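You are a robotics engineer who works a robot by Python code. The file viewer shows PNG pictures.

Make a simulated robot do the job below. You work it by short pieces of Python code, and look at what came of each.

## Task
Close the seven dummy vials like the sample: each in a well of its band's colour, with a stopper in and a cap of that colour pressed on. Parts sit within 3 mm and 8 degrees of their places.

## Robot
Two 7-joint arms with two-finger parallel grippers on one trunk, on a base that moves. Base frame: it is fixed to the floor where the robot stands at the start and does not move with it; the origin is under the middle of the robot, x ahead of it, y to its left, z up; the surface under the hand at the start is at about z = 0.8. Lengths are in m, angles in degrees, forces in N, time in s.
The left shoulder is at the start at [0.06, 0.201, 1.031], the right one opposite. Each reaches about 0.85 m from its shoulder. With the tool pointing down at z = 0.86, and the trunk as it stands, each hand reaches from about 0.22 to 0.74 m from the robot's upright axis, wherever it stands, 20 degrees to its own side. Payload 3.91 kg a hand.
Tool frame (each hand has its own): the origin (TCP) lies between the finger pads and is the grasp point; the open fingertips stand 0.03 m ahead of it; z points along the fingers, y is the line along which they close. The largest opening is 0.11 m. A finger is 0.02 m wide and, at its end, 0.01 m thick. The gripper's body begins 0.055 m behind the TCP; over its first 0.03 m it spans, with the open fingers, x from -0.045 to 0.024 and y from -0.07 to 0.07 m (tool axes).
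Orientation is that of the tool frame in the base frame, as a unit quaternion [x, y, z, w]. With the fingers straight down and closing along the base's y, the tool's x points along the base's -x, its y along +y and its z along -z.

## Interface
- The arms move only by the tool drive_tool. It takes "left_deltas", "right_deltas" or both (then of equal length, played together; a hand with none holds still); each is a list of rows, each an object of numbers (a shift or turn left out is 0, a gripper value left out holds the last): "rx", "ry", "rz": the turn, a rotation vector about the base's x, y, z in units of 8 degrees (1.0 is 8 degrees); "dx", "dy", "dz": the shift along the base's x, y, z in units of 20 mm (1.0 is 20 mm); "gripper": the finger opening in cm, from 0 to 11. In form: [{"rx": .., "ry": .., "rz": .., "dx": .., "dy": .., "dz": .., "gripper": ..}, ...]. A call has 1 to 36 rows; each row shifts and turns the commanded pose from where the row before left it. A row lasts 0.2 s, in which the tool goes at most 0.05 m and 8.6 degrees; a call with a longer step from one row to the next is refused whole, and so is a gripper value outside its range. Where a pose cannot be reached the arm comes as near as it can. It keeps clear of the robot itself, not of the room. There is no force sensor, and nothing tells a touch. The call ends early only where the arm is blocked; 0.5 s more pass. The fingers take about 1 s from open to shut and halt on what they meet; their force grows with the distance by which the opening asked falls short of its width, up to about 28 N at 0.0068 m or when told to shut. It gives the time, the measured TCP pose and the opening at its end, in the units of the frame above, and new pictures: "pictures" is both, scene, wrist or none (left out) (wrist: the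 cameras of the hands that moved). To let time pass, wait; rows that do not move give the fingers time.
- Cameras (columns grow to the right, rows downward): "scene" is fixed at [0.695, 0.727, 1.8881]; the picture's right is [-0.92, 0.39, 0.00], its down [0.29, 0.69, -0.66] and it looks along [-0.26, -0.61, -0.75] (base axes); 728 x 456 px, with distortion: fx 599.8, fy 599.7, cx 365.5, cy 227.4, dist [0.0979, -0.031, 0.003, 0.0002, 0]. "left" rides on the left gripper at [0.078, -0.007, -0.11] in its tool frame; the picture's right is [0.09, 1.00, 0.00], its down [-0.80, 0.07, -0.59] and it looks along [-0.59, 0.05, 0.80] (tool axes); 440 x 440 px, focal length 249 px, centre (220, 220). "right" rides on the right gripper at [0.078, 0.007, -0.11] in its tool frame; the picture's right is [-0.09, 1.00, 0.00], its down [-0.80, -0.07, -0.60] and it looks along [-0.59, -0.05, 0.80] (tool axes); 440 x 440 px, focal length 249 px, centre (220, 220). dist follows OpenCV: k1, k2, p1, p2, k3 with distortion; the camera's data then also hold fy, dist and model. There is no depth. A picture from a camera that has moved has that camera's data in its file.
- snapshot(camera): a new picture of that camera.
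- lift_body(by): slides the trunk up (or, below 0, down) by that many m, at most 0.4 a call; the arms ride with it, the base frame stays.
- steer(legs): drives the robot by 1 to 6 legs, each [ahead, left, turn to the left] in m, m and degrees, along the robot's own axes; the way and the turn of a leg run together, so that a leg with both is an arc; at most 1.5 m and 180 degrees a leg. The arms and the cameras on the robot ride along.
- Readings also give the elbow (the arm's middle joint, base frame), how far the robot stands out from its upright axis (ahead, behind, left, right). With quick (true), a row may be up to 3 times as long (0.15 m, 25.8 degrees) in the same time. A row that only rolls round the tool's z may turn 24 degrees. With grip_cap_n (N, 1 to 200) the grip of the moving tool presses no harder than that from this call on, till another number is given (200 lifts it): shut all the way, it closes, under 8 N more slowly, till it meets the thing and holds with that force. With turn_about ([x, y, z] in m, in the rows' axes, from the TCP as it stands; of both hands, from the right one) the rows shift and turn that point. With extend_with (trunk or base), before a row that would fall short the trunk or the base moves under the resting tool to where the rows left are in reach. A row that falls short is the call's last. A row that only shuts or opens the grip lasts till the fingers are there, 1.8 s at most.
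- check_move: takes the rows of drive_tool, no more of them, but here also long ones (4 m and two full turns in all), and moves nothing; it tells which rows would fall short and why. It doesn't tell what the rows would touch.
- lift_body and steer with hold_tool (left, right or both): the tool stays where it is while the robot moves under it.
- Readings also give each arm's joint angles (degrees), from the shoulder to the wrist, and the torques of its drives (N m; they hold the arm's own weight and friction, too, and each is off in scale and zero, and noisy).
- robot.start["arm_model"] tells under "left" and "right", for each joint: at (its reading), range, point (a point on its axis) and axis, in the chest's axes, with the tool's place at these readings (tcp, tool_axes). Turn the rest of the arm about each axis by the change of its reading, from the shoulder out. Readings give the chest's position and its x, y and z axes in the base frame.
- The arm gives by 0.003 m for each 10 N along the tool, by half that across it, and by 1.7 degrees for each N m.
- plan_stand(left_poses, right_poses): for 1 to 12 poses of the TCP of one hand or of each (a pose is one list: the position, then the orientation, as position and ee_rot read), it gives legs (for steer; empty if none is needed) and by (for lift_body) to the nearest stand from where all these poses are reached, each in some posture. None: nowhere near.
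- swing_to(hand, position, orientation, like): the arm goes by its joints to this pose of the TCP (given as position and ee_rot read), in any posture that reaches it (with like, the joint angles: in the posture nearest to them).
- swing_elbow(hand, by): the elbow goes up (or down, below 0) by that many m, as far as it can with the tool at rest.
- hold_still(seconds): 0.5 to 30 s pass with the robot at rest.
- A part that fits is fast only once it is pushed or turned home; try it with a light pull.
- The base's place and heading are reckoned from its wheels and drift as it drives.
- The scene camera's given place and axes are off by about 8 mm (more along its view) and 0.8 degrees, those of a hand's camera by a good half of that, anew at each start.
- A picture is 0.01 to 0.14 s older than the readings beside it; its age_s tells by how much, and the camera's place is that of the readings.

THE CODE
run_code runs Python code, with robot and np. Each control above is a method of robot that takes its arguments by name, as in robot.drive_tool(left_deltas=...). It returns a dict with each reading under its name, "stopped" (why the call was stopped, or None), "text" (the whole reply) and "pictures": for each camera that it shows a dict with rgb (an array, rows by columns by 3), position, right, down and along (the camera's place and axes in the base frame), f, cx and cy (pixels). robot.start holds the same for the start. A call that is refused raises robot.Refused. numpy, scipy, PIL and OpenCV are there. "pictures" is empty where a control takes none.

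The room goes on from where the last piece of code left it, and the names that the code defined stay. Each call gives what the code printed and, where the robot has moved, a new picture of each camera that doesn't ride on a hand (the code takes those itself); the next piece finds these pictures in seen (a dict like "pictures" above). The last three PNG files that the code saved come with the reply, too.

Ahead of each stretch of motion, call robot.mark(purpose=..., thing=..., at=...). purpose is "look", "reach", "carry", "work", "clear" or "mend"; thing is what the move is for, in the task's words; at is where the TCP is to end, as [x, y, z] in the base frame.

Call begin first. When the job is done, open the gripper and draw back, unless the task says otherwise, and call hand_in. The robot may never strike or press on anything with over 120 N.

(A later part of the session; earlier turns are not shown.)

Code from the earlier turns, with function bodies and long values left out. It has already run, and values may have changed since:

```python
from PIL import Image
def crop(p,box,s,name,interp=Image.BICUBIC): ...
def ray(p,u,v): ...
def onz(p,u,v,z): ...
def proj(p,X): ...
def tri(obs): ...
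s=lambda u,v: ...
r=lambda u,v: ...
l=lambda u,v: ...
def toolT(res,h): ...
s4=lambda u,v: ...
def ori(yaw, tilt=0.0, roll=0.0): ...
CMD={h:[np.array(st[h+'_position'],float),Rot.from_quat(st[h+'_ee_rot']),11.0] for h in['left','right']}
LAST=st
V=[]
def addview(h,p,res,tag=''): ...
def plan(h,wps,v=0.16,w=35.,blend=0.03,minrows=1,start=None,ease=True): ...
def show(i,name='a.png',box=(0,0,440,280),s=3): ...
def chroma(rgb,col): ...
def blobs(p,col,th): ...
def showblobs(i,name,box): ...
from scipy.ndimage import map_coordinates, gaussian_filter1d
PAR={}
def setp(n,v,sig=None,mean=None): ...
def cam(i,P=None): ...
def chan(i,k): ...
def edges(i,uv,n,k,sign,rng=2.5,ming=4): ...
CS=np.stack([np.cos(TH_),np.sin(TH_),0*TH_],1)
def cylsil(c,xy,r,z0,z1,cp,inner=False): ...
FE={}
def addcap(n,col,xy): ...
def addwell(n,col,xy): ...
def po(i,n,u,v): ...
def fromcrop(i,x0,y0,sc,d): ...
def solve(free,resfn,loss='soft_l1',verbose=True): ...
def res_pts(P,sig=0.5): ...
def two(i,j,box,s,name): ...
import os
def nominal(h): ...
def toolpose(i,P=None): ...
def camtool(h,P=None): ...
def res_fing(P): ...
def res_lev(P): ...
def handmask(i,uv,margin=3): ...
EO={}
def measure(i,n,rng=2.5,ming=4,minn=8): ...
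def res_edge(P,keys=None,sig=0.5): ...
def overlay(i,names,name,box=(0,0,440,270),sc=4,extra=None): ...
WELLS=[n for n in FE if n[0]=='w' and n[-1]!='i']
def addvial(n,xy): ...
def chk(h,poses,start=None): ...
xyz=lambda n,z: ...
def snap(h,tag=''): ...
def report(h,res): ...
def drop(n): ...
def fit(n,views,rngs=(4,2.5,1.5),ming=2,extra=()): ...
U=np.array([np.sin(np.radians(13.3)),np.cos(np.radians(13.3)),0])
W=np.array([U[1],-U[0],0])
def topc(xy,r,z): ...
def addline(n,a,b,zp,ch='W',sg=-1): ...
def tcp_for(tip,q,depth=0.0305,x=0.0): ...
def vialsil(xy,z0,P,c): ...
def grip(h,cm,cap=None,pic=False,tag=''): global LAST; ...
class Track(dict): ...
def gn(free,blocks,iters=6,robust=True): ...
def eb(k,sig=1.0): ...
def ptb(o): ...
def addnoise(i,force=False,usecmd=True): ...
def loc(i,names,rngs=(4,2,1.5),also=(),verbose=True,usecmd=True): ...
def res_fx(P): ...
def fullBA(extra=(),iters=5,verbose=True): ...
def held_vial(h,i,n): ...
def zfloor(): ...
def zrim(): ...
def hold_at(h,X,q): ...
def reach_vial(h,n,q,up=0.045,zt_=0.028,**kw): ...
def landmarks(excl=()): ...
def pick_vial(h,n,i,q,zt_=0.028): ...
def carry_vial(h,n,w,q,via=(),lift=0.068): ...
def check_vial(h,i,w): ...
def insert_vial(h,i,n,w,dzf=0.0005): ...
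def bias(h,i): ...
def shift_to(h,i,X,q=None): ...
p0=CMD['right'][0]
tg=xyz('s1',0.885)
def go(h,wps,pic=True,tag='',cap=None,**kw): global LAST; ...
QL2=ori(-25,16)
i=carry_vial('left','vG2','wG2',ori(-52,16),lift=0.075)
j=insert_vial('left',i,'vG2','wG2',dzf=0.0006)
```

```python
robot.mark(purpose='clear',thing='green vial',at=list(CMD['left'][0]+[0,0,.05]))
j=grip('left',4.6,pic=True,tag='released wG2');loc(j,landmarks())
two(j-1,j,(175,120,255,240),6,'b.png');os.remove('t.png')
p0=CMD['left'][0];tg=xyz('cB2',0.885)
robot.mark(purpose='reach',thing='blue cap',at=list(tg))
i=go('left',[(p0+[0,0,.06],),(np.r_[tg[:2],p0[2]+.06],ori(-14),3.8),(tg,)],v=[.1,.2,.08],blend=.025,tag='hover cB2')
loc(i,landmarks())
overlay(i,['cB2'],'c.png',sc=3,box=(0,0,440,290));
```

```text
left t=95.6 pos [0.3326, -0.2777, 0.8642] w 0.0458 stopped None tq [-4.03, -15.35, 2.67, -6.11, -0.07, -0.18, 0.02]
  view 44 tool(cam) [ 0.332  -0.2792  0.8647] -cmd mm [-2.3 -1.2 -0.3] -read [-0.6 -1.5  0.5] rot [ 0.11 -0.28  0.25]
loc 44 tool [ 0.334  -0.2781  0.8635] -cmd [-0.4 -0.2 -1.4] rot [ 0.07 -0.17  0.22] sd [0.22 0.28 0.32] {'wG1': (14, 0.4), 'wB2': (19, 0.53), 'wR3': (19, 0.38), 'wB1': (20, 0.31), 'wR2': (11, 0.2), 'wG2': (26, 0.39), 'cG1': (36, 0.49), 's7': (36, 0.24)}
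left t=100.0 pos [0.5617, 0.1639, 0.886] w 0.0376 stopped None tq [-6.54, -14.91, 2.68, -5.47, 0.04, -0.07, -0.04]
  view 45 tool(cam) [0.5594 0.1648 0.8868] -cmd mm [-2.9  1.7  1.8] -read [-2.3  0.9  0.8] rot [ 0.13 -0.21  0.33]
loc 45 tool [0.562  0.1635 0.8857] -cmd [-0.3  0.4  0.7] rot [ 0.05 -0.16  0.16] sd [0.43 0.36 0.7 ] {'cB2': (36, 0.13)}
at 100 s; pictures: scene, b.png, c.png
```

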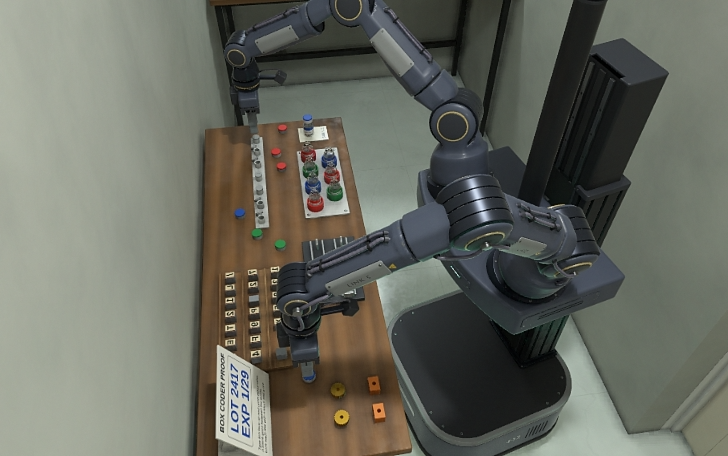

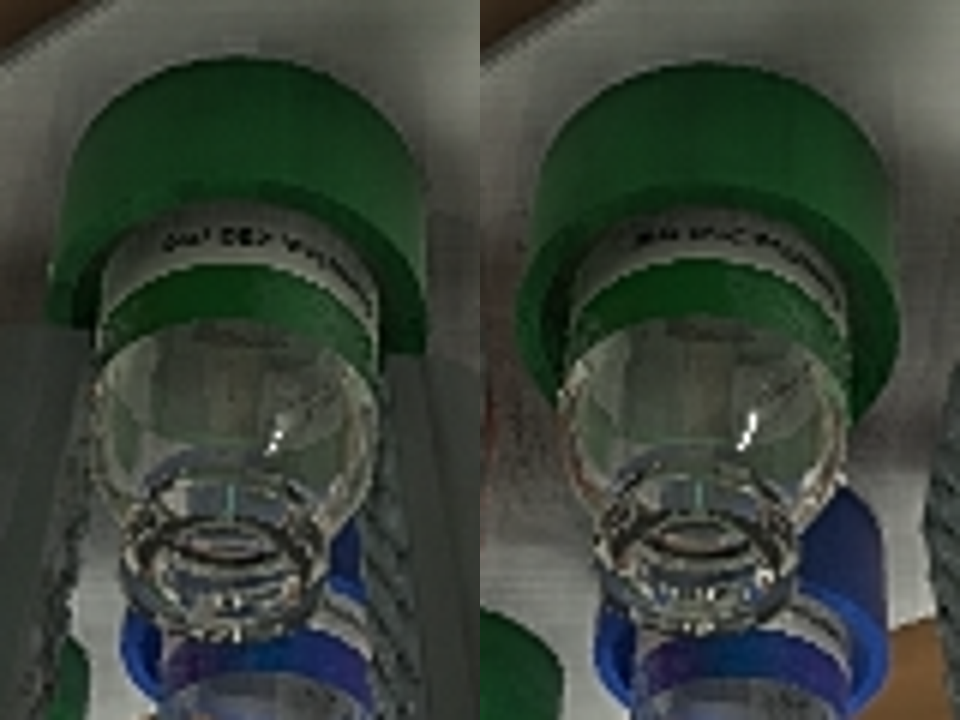

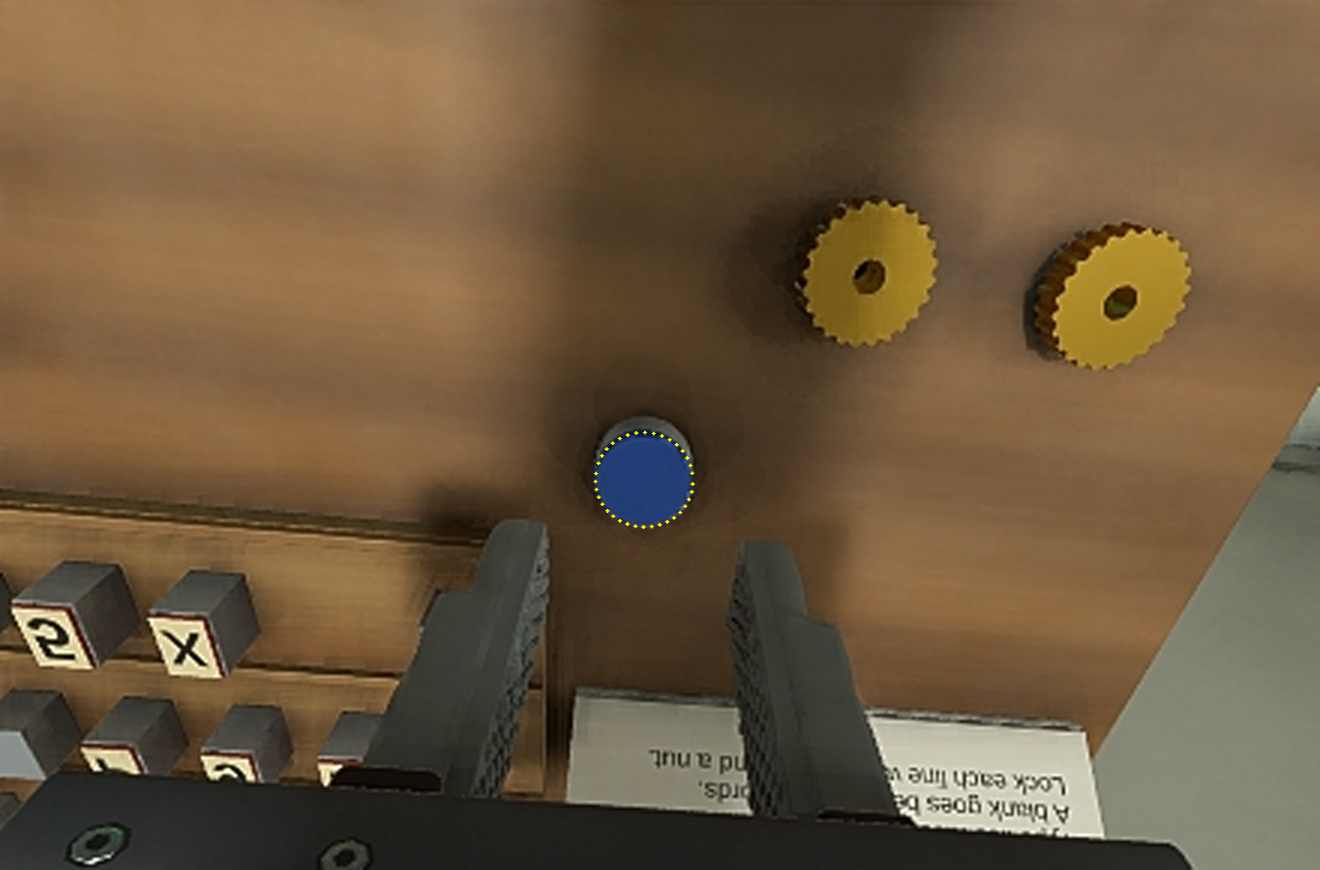

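```python
sd=fullBA()
def grid(ims,name,cols=2):
    ims=[Image.fromarray(x) if isinstance(x,np.ndarray) else x for x in ims]
    w=max(x.width for x in ims);h=max(x.height for x in ims);rows=-(-len(ims)//cols)
    G=Image.new('RGB',(w*min(cols,len(ims)),h*rows))
    for k,x in enumerate(ims): G.paste(x,(w*(k%cols),h*(k//cols)))
    G.save(name)
def around(i,X,half=25,sc=10,extra=None,names=()):
    u=proj(cam(i),X)[0];H,W_=V[i]['p']['rgb'].shape[:2];x0=int(np.clip(u[0]-half,0,W_-2*half));y0=int(np.clip(u[1]-half,0,H-2*half))
    return overlay(i,names,None,(x0,y0,x0+2*half,y0+2*half),sc,extra)
grid([around(i,xyz(n,.812)-U*.012,32,9) for i,n in((13,'s3'),(13,'s6'),(23,'s2'),(37,'s6'),(38,'s7'),(42,'s7'))],'a.png',3)
grid([around(i,xyz(n,.812),24,12) for i,n in((13,'s5'),(23,'s1'),(32,'s4'),(32,'s5'),(33,'s5'),(28,'s4'))],'b.png',3)
```

```text
m_right [ 0.002   0.0013 -0.0044 -0.0047 -0.0121  0.0019] [0.0002 0.0004 0.0005 0.001  0.0008 0.0007]
m_left [ 0.0041 -0.0027  0.0054 -0.0015 -0.0009 -0.0073] [0.0002 0.0004 0.0005 0.001  0.0009 0.0007]
m_scene [ 0.0089  0.0051 -0.0007  0.0085  0.005  -0.0029] [0.0022 0.0022 0.0019 0.0015 0.0015 0.0012]
fing [0.0089 0.0302 0.0553] [0.0001 0.0006 0.0001]
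scr [ 0.0222 -0.0624  0.0253  0.0461] [0.0011 0.001  0.0005 0.0009]
slv [0.0095 0.0064 0.8171] [0.002  0.     0.0005]
cap [0.0124 0.0113 0.0016] [0.     0.0008 0.0001]
well [0.0203 0.0153 0.0248 0.0025] [0.     0.     0.0008 0.0001]
vial [0.0147 0.0358 0.0099 0.0507] [0.     0.002  0.0002 0.0009]
heel [0.002] [0.0008]
zt [0.7987] [0.0009]
zp [0.0052] [0.0008]
zk [0.8012] [0.0006]
zpl [0.8029] [0.0007]
at 100 s; pictures: a.png, b.png
```

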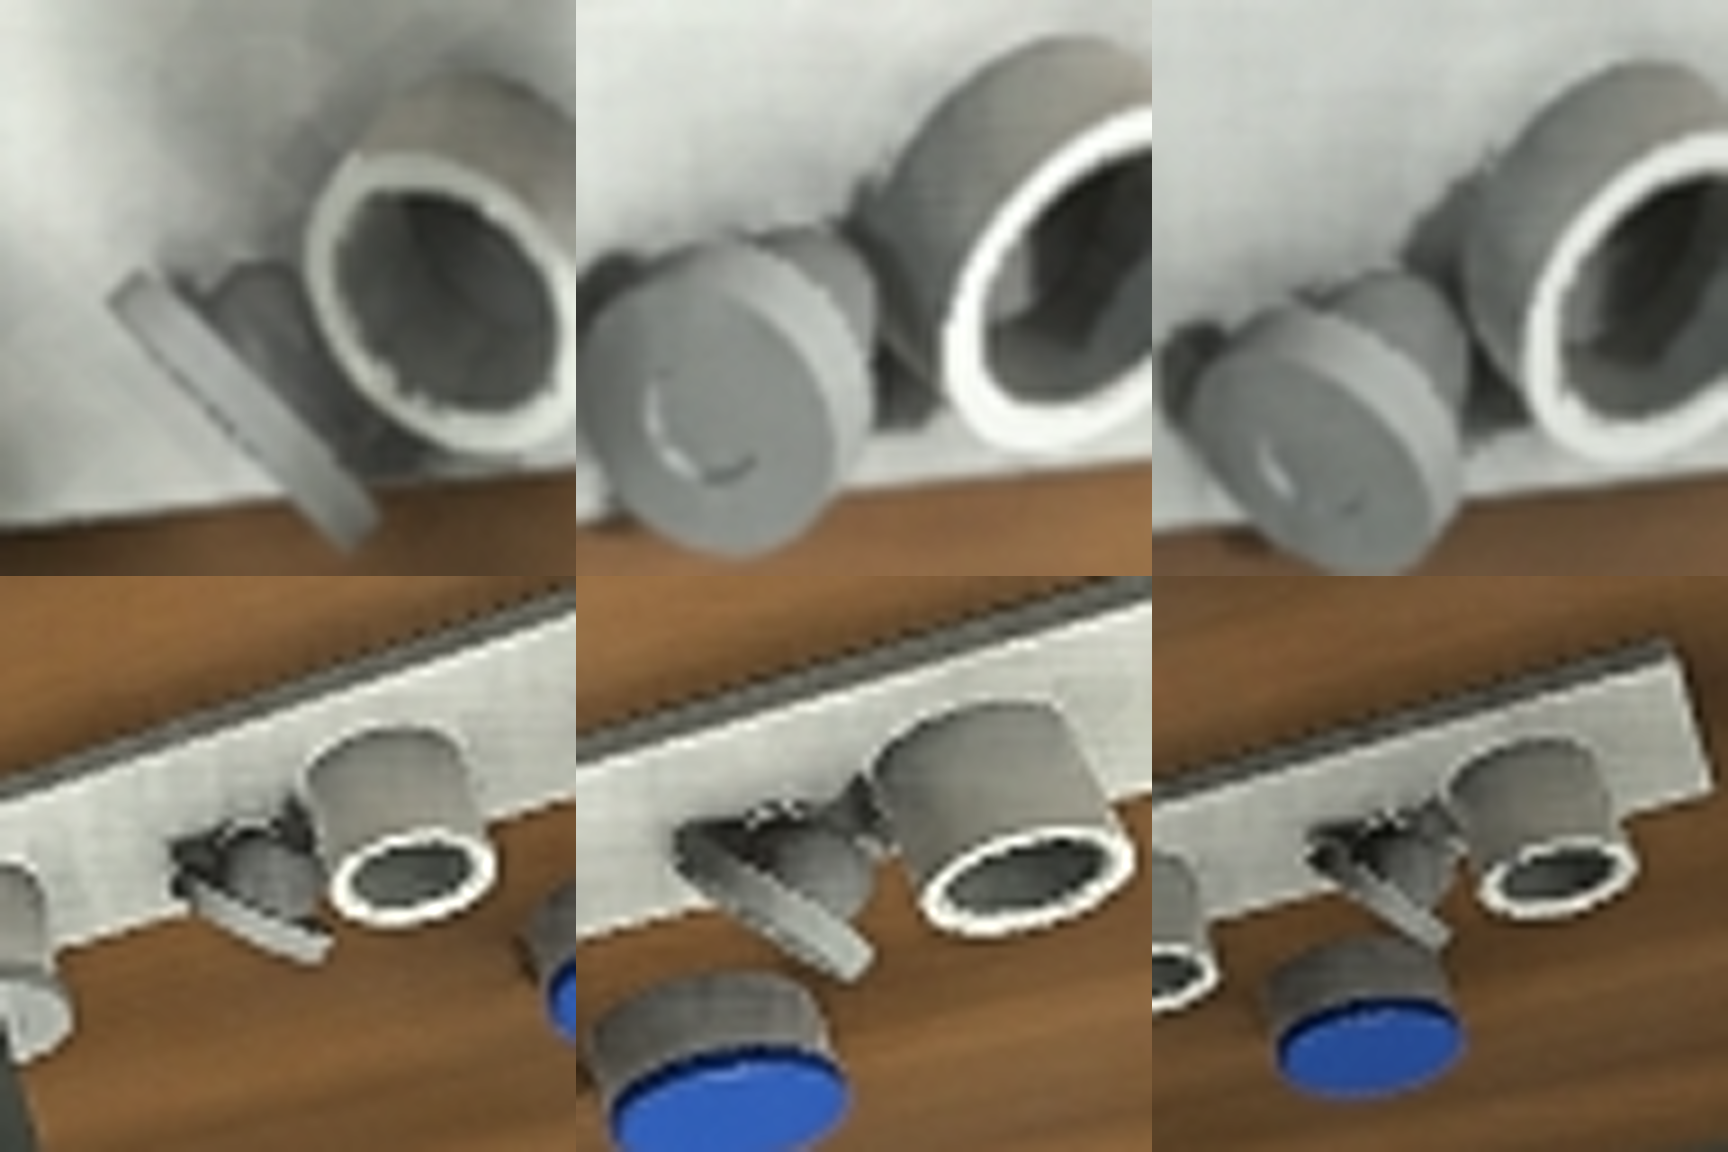

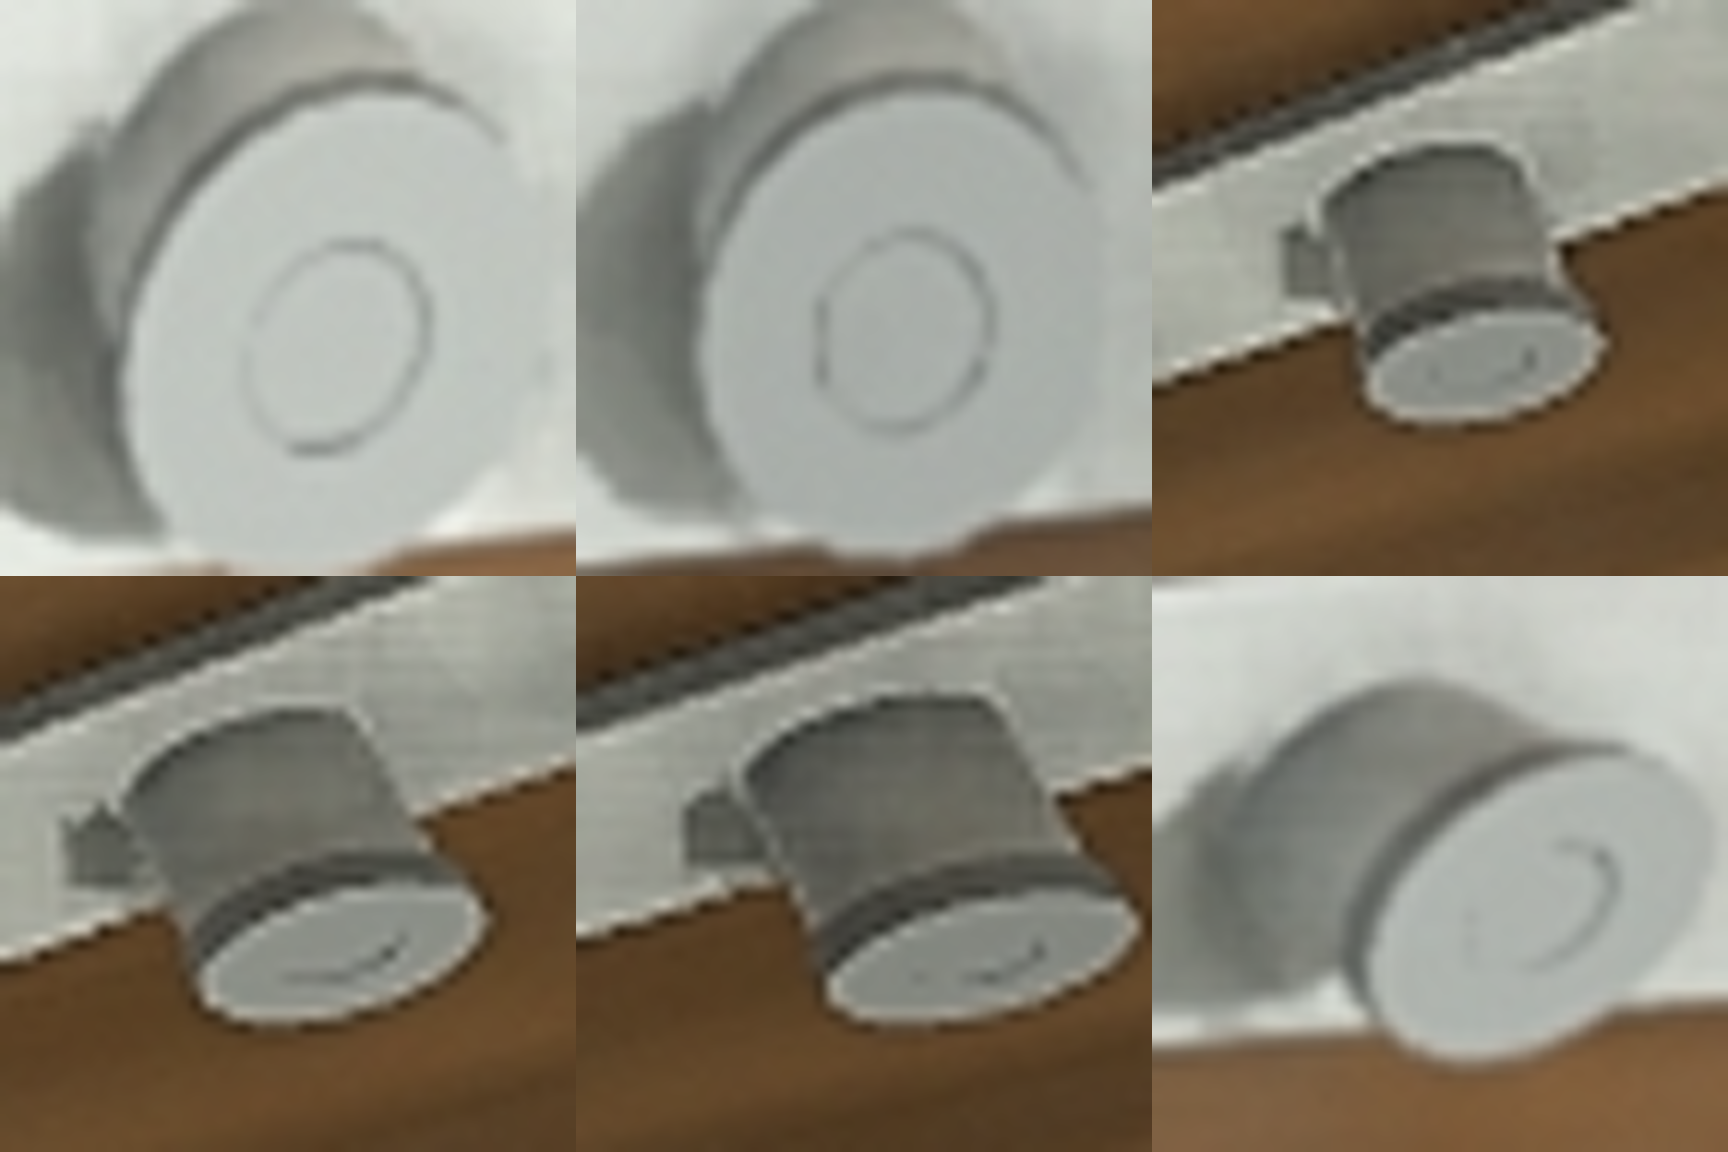

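```python
def axis_of(az,el): return np.array([np.cos(el)*np.cos(az),np.cos(el)*np.sin(az),np.sin(el)])
def basis(a):
    e1=np.cross(a,[0.97,-0.23,0.01]);e1/=np.linalg.norm(e1);return e1,np.cross(a,e1)
def disc(T,a,r,t,cp):
    """visible flange circles: top (36) and underside (36); with visibility"""
    e1,e2=basis(a);N=CS[:,:1]*e1+CS[:,1:2]*e2;Tn=-CS[:,1:2]*e1+CS[:,:1]*e2
    X=np.r_[T+r*N,T-t*a+r*N];side=(N@(cp-T))>r
    return X,np.r_[Tn,Tn],np.r_[side|((cp-T)@a>0),side]
setp('stp',[0.0096,0.003],[.001,.0007]);setp('zs',0.8201,0.002);setp('plug',[0.006,0.009],[.001,.003])
def stop_pose(P,n):
    v=P[n]
    if len(v)==2: return np.r_[v,P['zs'][0]],np.array([0,0,1.])
    return v[:3],axis_of(v[3],v[4])
VIS={}
def addstop(n,v,sig=None):
    setp(n,v,sig)
    FE[n]=(lambda P,c,n=n:disc(*stop_pose(P,n),P['stp'][0],P['stp'][1],c['position'])[:2],'L',0)
    VIS[n]=lambda P,c,n=n:disc(*stop_pose(P,n),P['stp'][0],P['stp'][1],c['position'])[2]
def measure(i,n,rng=2.5,ming=4,minn=8):
    c=cam(i);fn,k,sg=FE[n];X,Tn=fn(PAR,c)
    if ((X-c['position'])@c['along']).min()<0.02: return
    uv=proj(c,X);t2=proj(c,X+1e-4*Tn)-uv;t2/=np.linalg.norm(t2,axis=1)[:,None]
    nn=np.stack([-t2[:,1],t2[:,0]],1)
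    e,ok,b=edges(i,uv,nn,k,sg,rng,ming);ok&=handmask(i,uv)
    if n in VIS: ok&=VIS[n](PAR,c)
    if ok.sum()>=minn: ok&=b>0.3*np.median(b[ok])
    if ok.sum()>=minn: EO[(i,n)]=(e[ok],nn[ok],ok)
    else: EO.pop((i,n),None)
def plugpts(T,a):
    e1,e2=basis(a);N=CS[::2,:1]*e1+CS[::2,1:2]*e2
    return np.r_[T-a*(PAR['stp'][1]+PAR['plug'][1])+PAR['plug'][0]*N]
def stopdraw(i,n):
    c=cam(i);X,_=FE[n][0](PAR,c);return [X[VIS[n](PAR,c)]]
for k in(1,4,5): addstop('u%d'%k,PAR['s2']+(k-2)/5*(PAR['s7']-PAR['s2']))
def tricam(obs): return tri([(cam(i),u,v) for i,u,v in obs])
azm=np.arctan2(-U[1],-U[0])
init=dict(t6=[(13,1347/4,187/4),(5,958/4,432/4),(4,220+56.5/1,95+40.5)],t7=[(13,1700/4,133/4),(5,1222/4,393/4),(4,220+109.3,95+32.5)],
          t2=[(23,905/3,170/3),(28,1026/4,662/4),(4,10+61/1,115+42.5)],t3=[(23,1160/3,133/3),(28,1275/4,643/4),(13,349/4,297/4)])
for n,o in init.items():
    X,e=tricam(o);d=X-xyz('s'+n[1],0);print(n,X,e,'u,w',d@U,d@W);addstop(n,np.r_[X,azm,0.4])
TV=[4,5,10,13,14,20,23,24,25,28,32,33,37,38,42,43]
for rg in(2.5,1.5,1.2):
    for n in('u1','u4','u5','t2','t3','t6','t7'):
        for i in TV: measure(i,n,rng=rg,ming=3)
    ks=[k for k in EO if k[1] in VIS]
    sd=gn(['stp','zs','u1','u4','u5','t2','t3','t6','t7'],[eb(k,.7) for k in ks])
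print(PAR['stp'],PAR['zs'],PAR['u1'],PAR['u4'],PAR['u5'])
for n in('t2','t3','t6','t7'):
    d=PAR[n][:3]-xyz('s'+n[1],PAR['zk'][0]);print(n,PAR[n][:3],'u,w,h',np.round([d@U*1e3,d@W*1e3,d[2]*1e3],1),'az',np.degrees(PAR[n][3]-azm),'el',np.degrees(PAR[n][4]),np.degrees(sd[n][3:]))
grid([around(i,PAR[n][:3],28,9,extra=stopdraw(i,n)+[plugpts(*stop_pose(PAR,n))]) for i,n in((13,'t3'),(13,'t6'),(23,'t2'),(37,'t6'),(38,'t7'),(42,'t7'),(5,'t7'),(23,'t3'),(32,'t3'))],'a.png',3)
```

```text
t6 [ 0.5224 -0.3395  0.8131] [0.4, 0.5, 0.8] u,w -0.020084114455305672 0.006478566247679907
t7 [ 0.5317 -0.2925  0.8124] [0.4, 0.4, 0.4] u,w -0.022257664389872974 0.004602673341316622
t2 [ 0.4771 -0.5341  0.8117] [0.5, 1.0, 0.5] u,w -0.01977461233915035 0.008346483942424189
t3 [ 0.4878 -0.4861  0.8114] [0.2, 0.2, 0.0] u,w -0.020612415417793566 0.00746761055433943
[0.0095 0.0028] [0.8205] [ 0.4621 -0.5614] [ 0.4974 -0.4157] [ 0.5092 -0.3671]
t2 [ 0.4773 -0.5337  0.8119] u,w,h [-19.3   8.5  10.8] az 7.417542634497896 el 26.17091682305664 [0.9927 0.7982]
t3 [ 0.4877 -0.486   0.8116] u,w,h [-20.5   7.3  10.4] az 3.0641175165629897 el 27.734922311765448 [0.5471 0.4811]
t6 [ 0.5223 -0.3389  0.8119] u,w,h [-19.5   6.3  10.7] az 15.132140563899485 el 33.4955687676864 [0.6462 0.5337]
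t7 [ 0.5321 -0.2922  0.8121] u,w,h [-21.9   4.9  10.9] az 13.277725662605276 el 35.03748298353261 [0.4878 0.3952]
at 100 s; pictures: a.png
```

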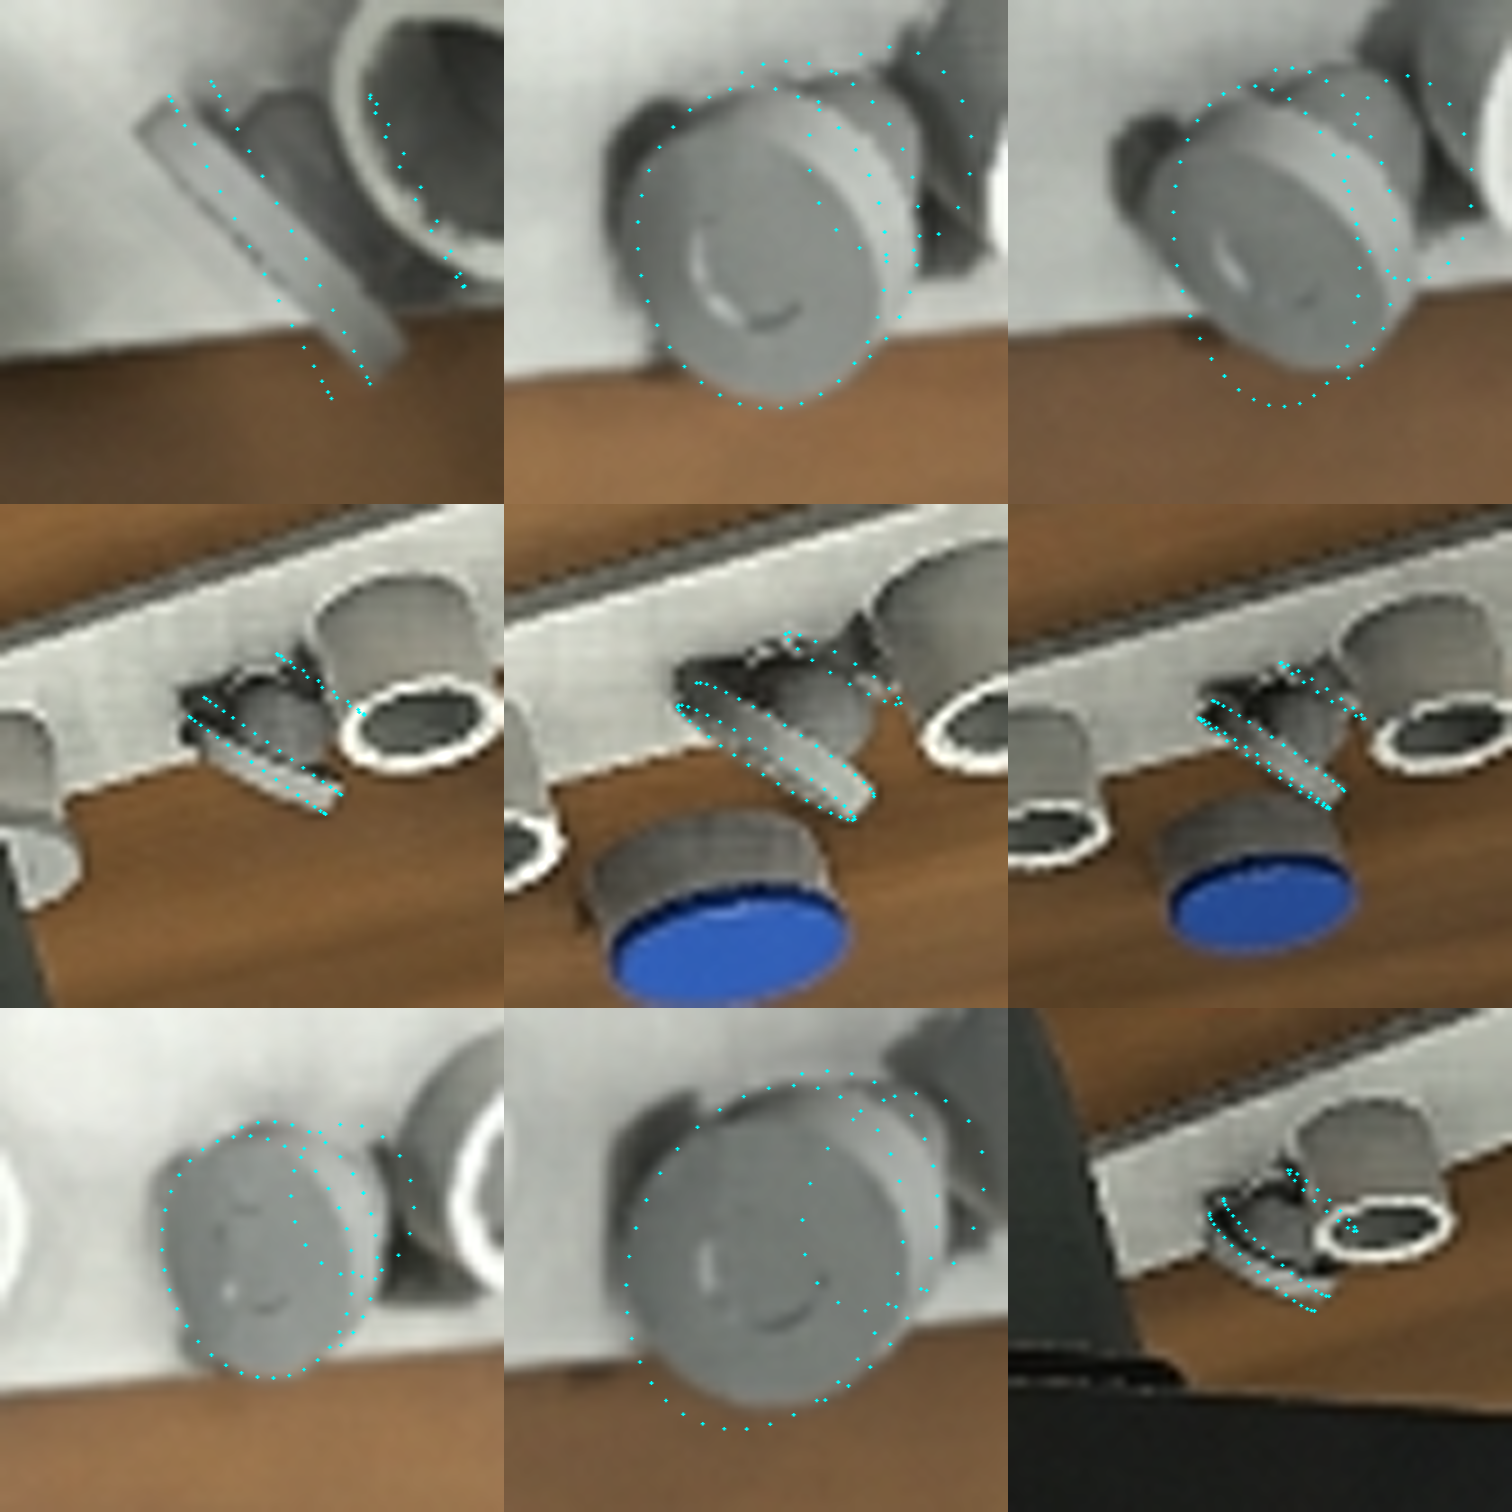

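```python
def edgescore(i,n):
    c=cam(i);X,Tn=FE[n][0](PAR,c);vis=VIS[n](PAR,c)
    if ((X-c['position'])@c['along']).min()<0.02: return 0
    uv=proj(c,X);t2=proj(c,X+1e-4*Tn)-uv;t2/=np.linalg.norm(t2,axis=1)[:,None];nn=np.stack([-t2[:,1],t2[:,0]],1)
    vis=vis&handmask(i,uv)&(uv>2).all(1)&(uv<438).all(1)
    if vis.sum()<5: return 0
    o=0
    for k in'LN':
        im=chan(i,k);f=lambda q:map_coordinates(im,[q[:,1]-.5,q[:,0]-.5],order=1)
        o=o+(f(uv[vis]+.7*nn[vis])-f(uv[vis]-.7*nn[vis]))**2
    return np.sqrt(np.sqrt(o)).mean()
TS=['t2','t3','t6','t7']
for n in TS:
    X=tricam(init[n])[0];best=[]
    for az in range(0,46,4):
        for el in range(24,48,4):
            PAR[n]=np.r_[X,azm+np.radians(az),np.radians(el)];best.append((sum(edgescore(i,n) for i in TV),az,el))
    _,az,el=max(best);print(n,az,el);PAR[n]=np.r_[X,azm+np.radians(az),np.radians(el)]
for rg in(1.5,1.2,1.0):
    for n in TS:
        for i in TV: measure(i,n,rng=rg,ming=3)
    ks=[k for k in EO if k[1] in VIS]
    sd=gn(['stp','zs','u1','u4','u5']+TS,[eb(k,.7) for k in ks])
print(PAR['stp'],PAR['zs'])
def tinfo(n):
    d=PAR[n][:3]-xyz('s'+n[1],PAR['zk'][0]);print(n,PAR[n][:3],'u,w,h',np.round([d@U*1e3,d@W*1e3,d[2]*1e3],1),'az %.1f el %.1f'%(np.degrees(PAR[n][3]-azm),np.degrees(PAR[n][4])))
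for n in TS: tinfo(n)
PAR['plug'][:]=[0.0055,0.0065]
def plugpts(T,a):
    e1,e2=basis(a);N=CS[::2,:1]*e1+CS[::2,1:2]*e2
    return np.r_[T-a*(PAR['stp'][1]+PAR['plug'][1])+PAR['plug'][0]*N]
grid([around(i,PAR[n][:3],28,9,extra=stopdraw(i,n)+[plugpts(*stop_pose(PAR,n))]) for i,n in((13,'t3'),(13,'t6'),(23,'t2'),(37,'t6'),(38,'t7'),(42,'t7'),(24,'t2'),(23,'t3'),(38,'t6'))],'a.png',3)
```

```text
t2 44 36
t3 24 32
t6 28 40
t7 12 36
[0.0094 0.0034] [0.8206]
t2 [ 0.478  -0.5337  0.8122] u,w,h [-19.2   9.1  11. ] az 40.3 el 33.9
t3 [ 0.4879 -0.486   0.8121] u,w,h [-20.5   7.5  10.9] az 26.1 el 33.4
t6 [ 0.523  -0.3396  0.8122] u,w,h [-20.    7.1  11. ] az 31.5 el 35.1
t7 [ 0.5322 -0.2923  0.8121] u,w,h [-21.9   5.1  10.9] az 14.5 el 34.3
at 100 s; pictures: a.png
```

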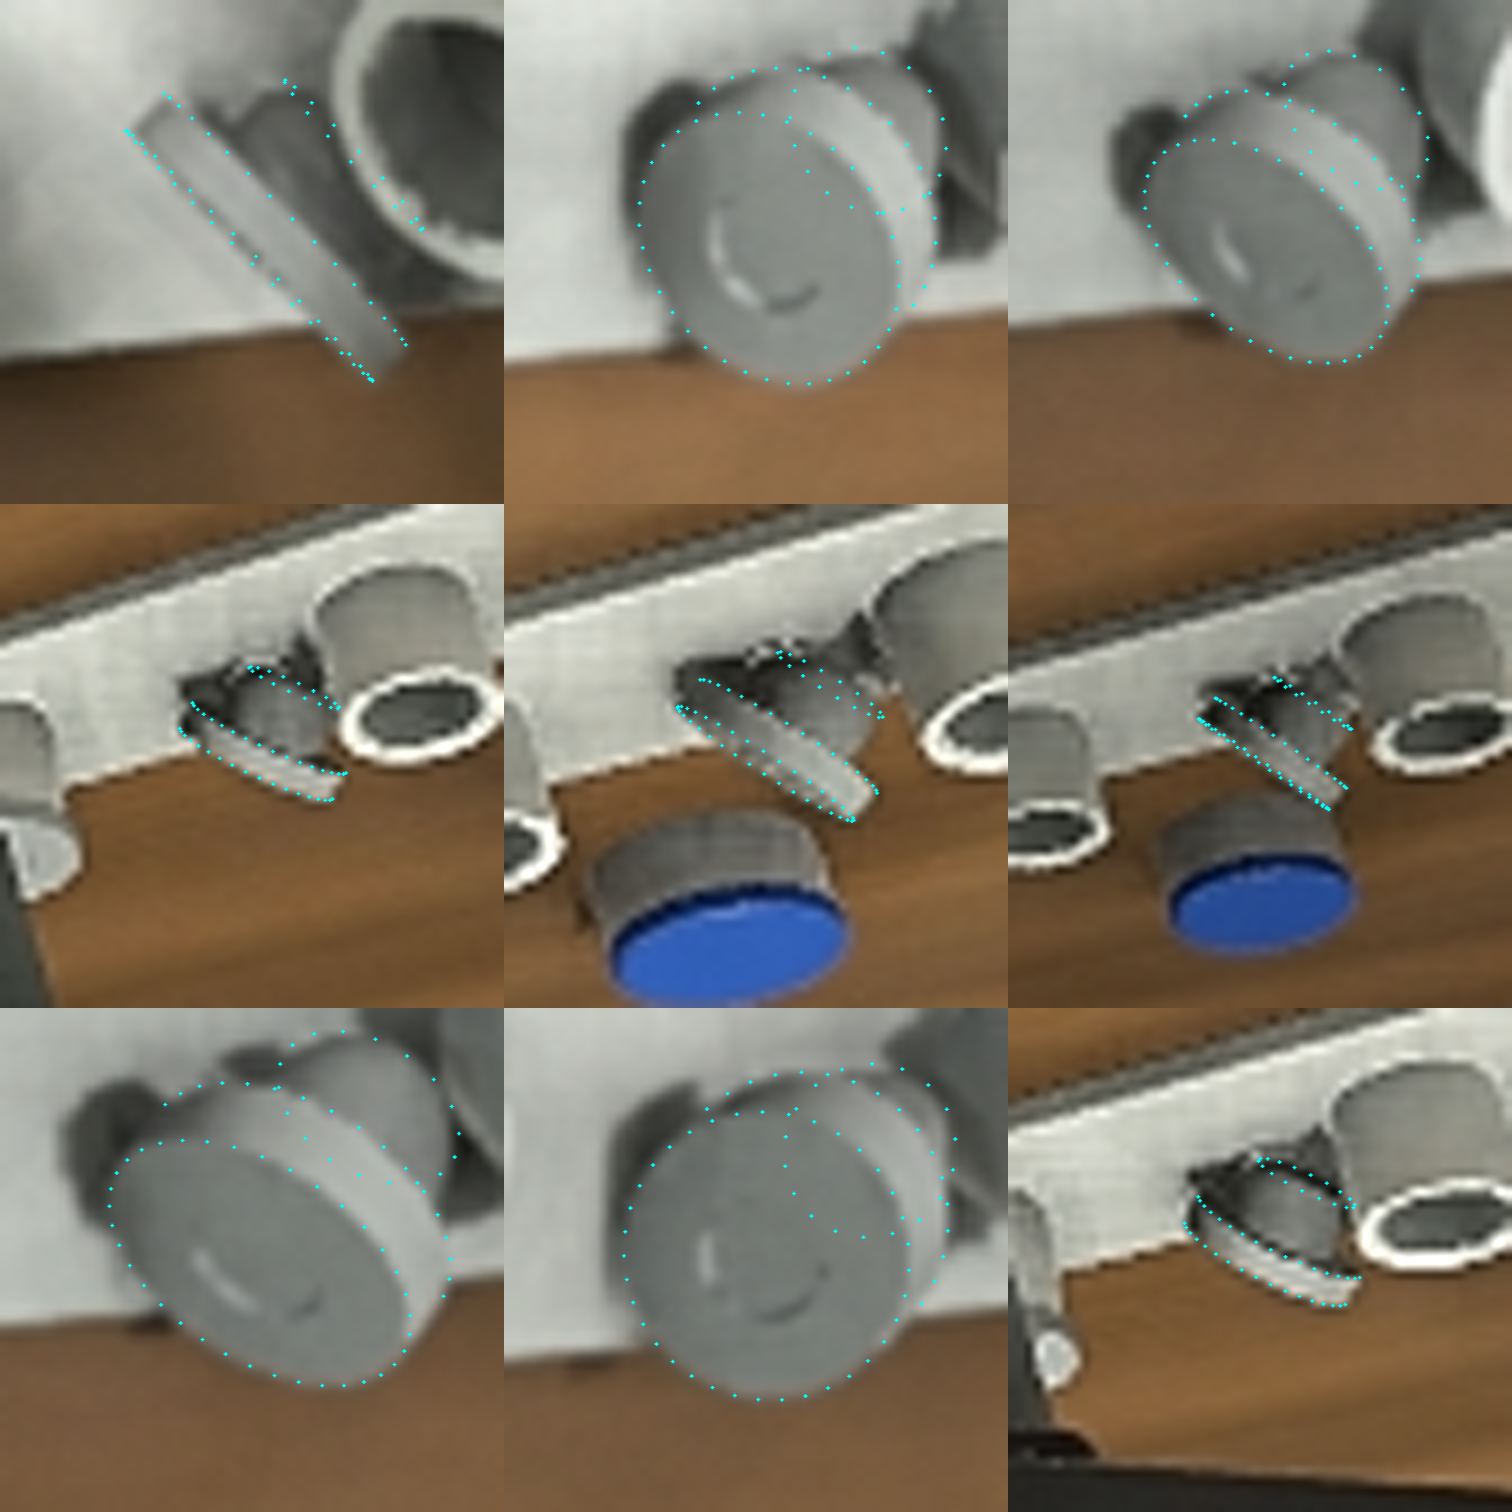

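```python
print('smp',PAR['smp'],'floor',zfloor(),'cap top',PAR['zt']+PAR['cap'][1])
circ=lambda xy,r,z:topc(np.array(xy)[:2],r,z)[0]
zt_=zfloor()+0.0515
grid([around(i,xyz(n,zt_-.006),34,8,extra=[circ(PAR[n],.0097,zt_),circ(PAR[n],.0063,zt_)[::2]]) for i,n in((38,'wR3'),(37,'wR3'),(33,'wR2'),(32,'wR2'),(20,'wR2'),(38,'wB1'),(43,'wR3'),(26,'wG1'))]+[around(31,xyz('vG2',zt_-.008),54,5,extra=[circ(PAR['vG2'],.0097,zt_-PAR['zp'][0]),circ(PAR['vG2'],.0063,zt_-PAR['zp'][0])[::2]])],'a.png',3)
```

```text
smp [ 0.3171 -0.5417  0.8592] floor 0.8039308959993735 cap top [0.81]
at 100 s; pictures: a.png
```

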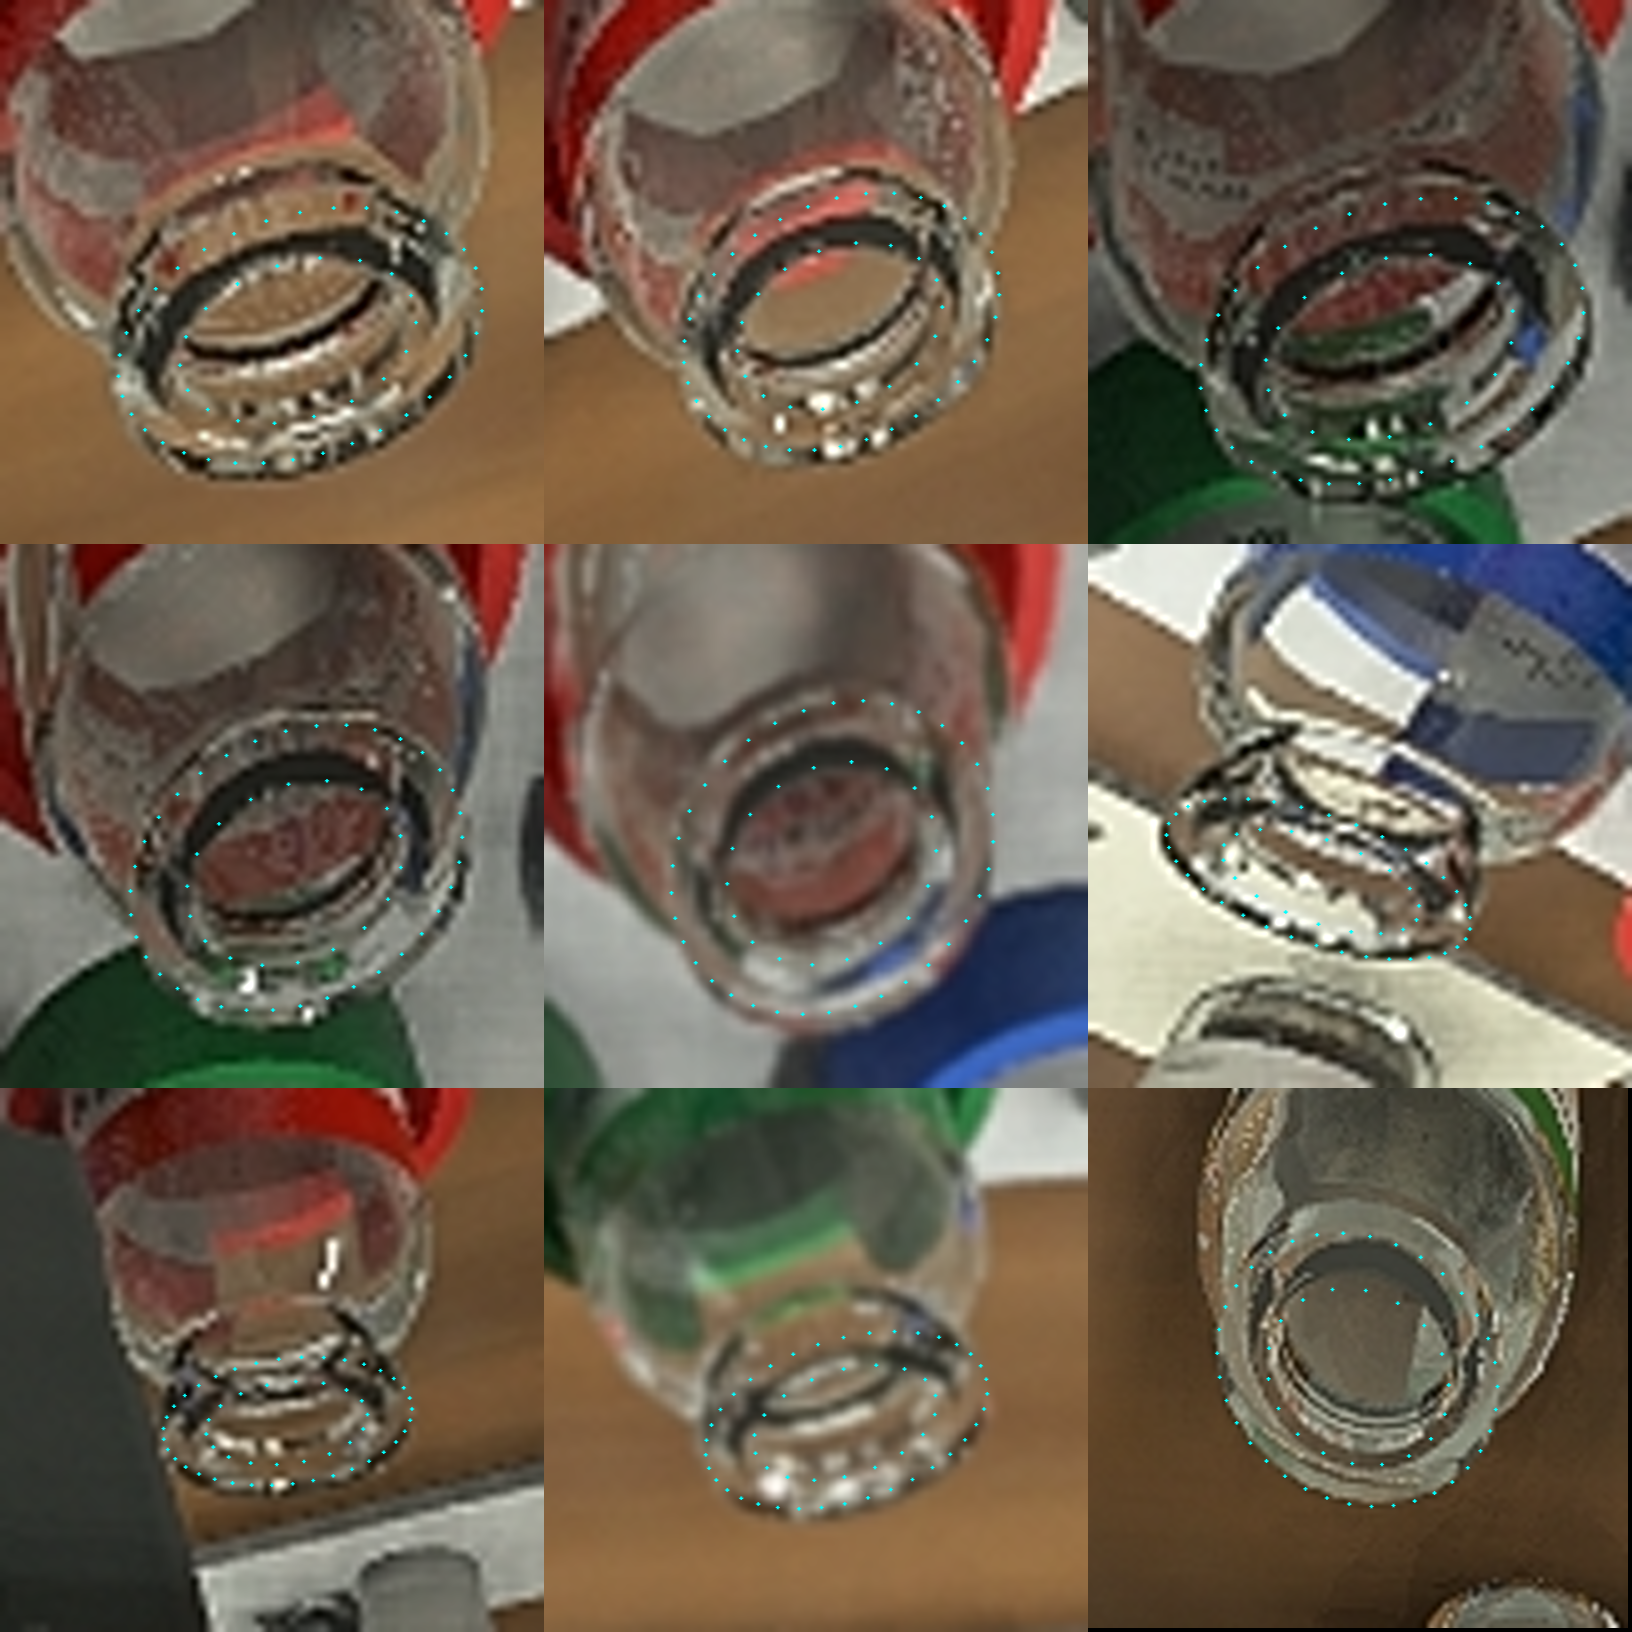

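```python
setp('lip',[0.0098,0.8562],[.0005,.002])
def lipsil(xy,P,c):
    d=c['position'][:2]-xy;a0=np.arctan2(d[1],d[0]);an=a0+np.pi+np.linspace(-1.6,1.6,21)
    return np.c_[xy+P['lip'][0]*np.c_[np.cos(an),np.sin(an)],an*0+P['lip'][1]],np.c_[-np.sin(an),np.cos(an),0*an]
MO=[]
for w in WELLS:
    n='m'+w[1:];setp(n,PAR[w].copy(),0.0005);MO.append(n)
    FE[n]=(lambda P,c,n=n:lipsil(P[n],P,c),'L',1)
placed=dict(mR3=12,mR2=17,mG1=22,mR1=27,mB1=34,mB2=39,mG2=44)
for i in(12,22,27,34,39): loc(i,landmarks(),verbose=False)
VW=[12,15,16,17,20,21,22,25,26,27,32,33,34,37,38,39,42,43,44]
for rg in(2,1.3):
    for n in MO:
        for i in VW:
            if i>=placed[n]: measure(i,n,rng=rg,ming=8,minn=10)
    ks=[k for k in EO if k[1] in MO]
    sd=gn(['lip']+MO,[eb(k,.7) for k in ks])
print(PAR['lip'],sd['lip'])
for n in MO: print(n,np.round((PAR[n]-PAR['w'+n[1:]])*1000,2),np.round(sd[n]*1000,2),[k[0] for k in ks if k[1]==n])
grid([around(i,xyz(n,zt_-.004),30,8,names=[n]) for i,n in((38,'mR3'),(37,'mR3'),(33,'mR2'),(20,'mR2'),(38,'mB1'),(26,'mG1'),(27,'mR1'),(39,'mB2'),(44,'mG2'))],'a.png',3)
```

```text
[0.0094 0.8565] [0.0001 0.0001]
mR1 [ 0.54 -0.36] [0.16 0.17] [27, 32, 37]
mG1 [0.79 0.04] [0.13 0.1 ] [22, 26, 27, 32, 33]
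mB2 [-0.41  0.67] [0.16 0.17] [39, 42]
mR3 [ 0.6  -0.54] [0.1  0.07] [12, 15, 20, 37, 38, 39, 42, 43]
mB1 [-0.36  0.81] [0.08 0.15] [34, 37, 38, 39, 42]
mR2 [ 0.88 -0.12] [0.07 0.07] [17, 20, 33, 34, 37, 38, 39]
mG2 [-0.15  0.58] [0.2  0.22] [44]
at 100 s; pictures: a.png
```

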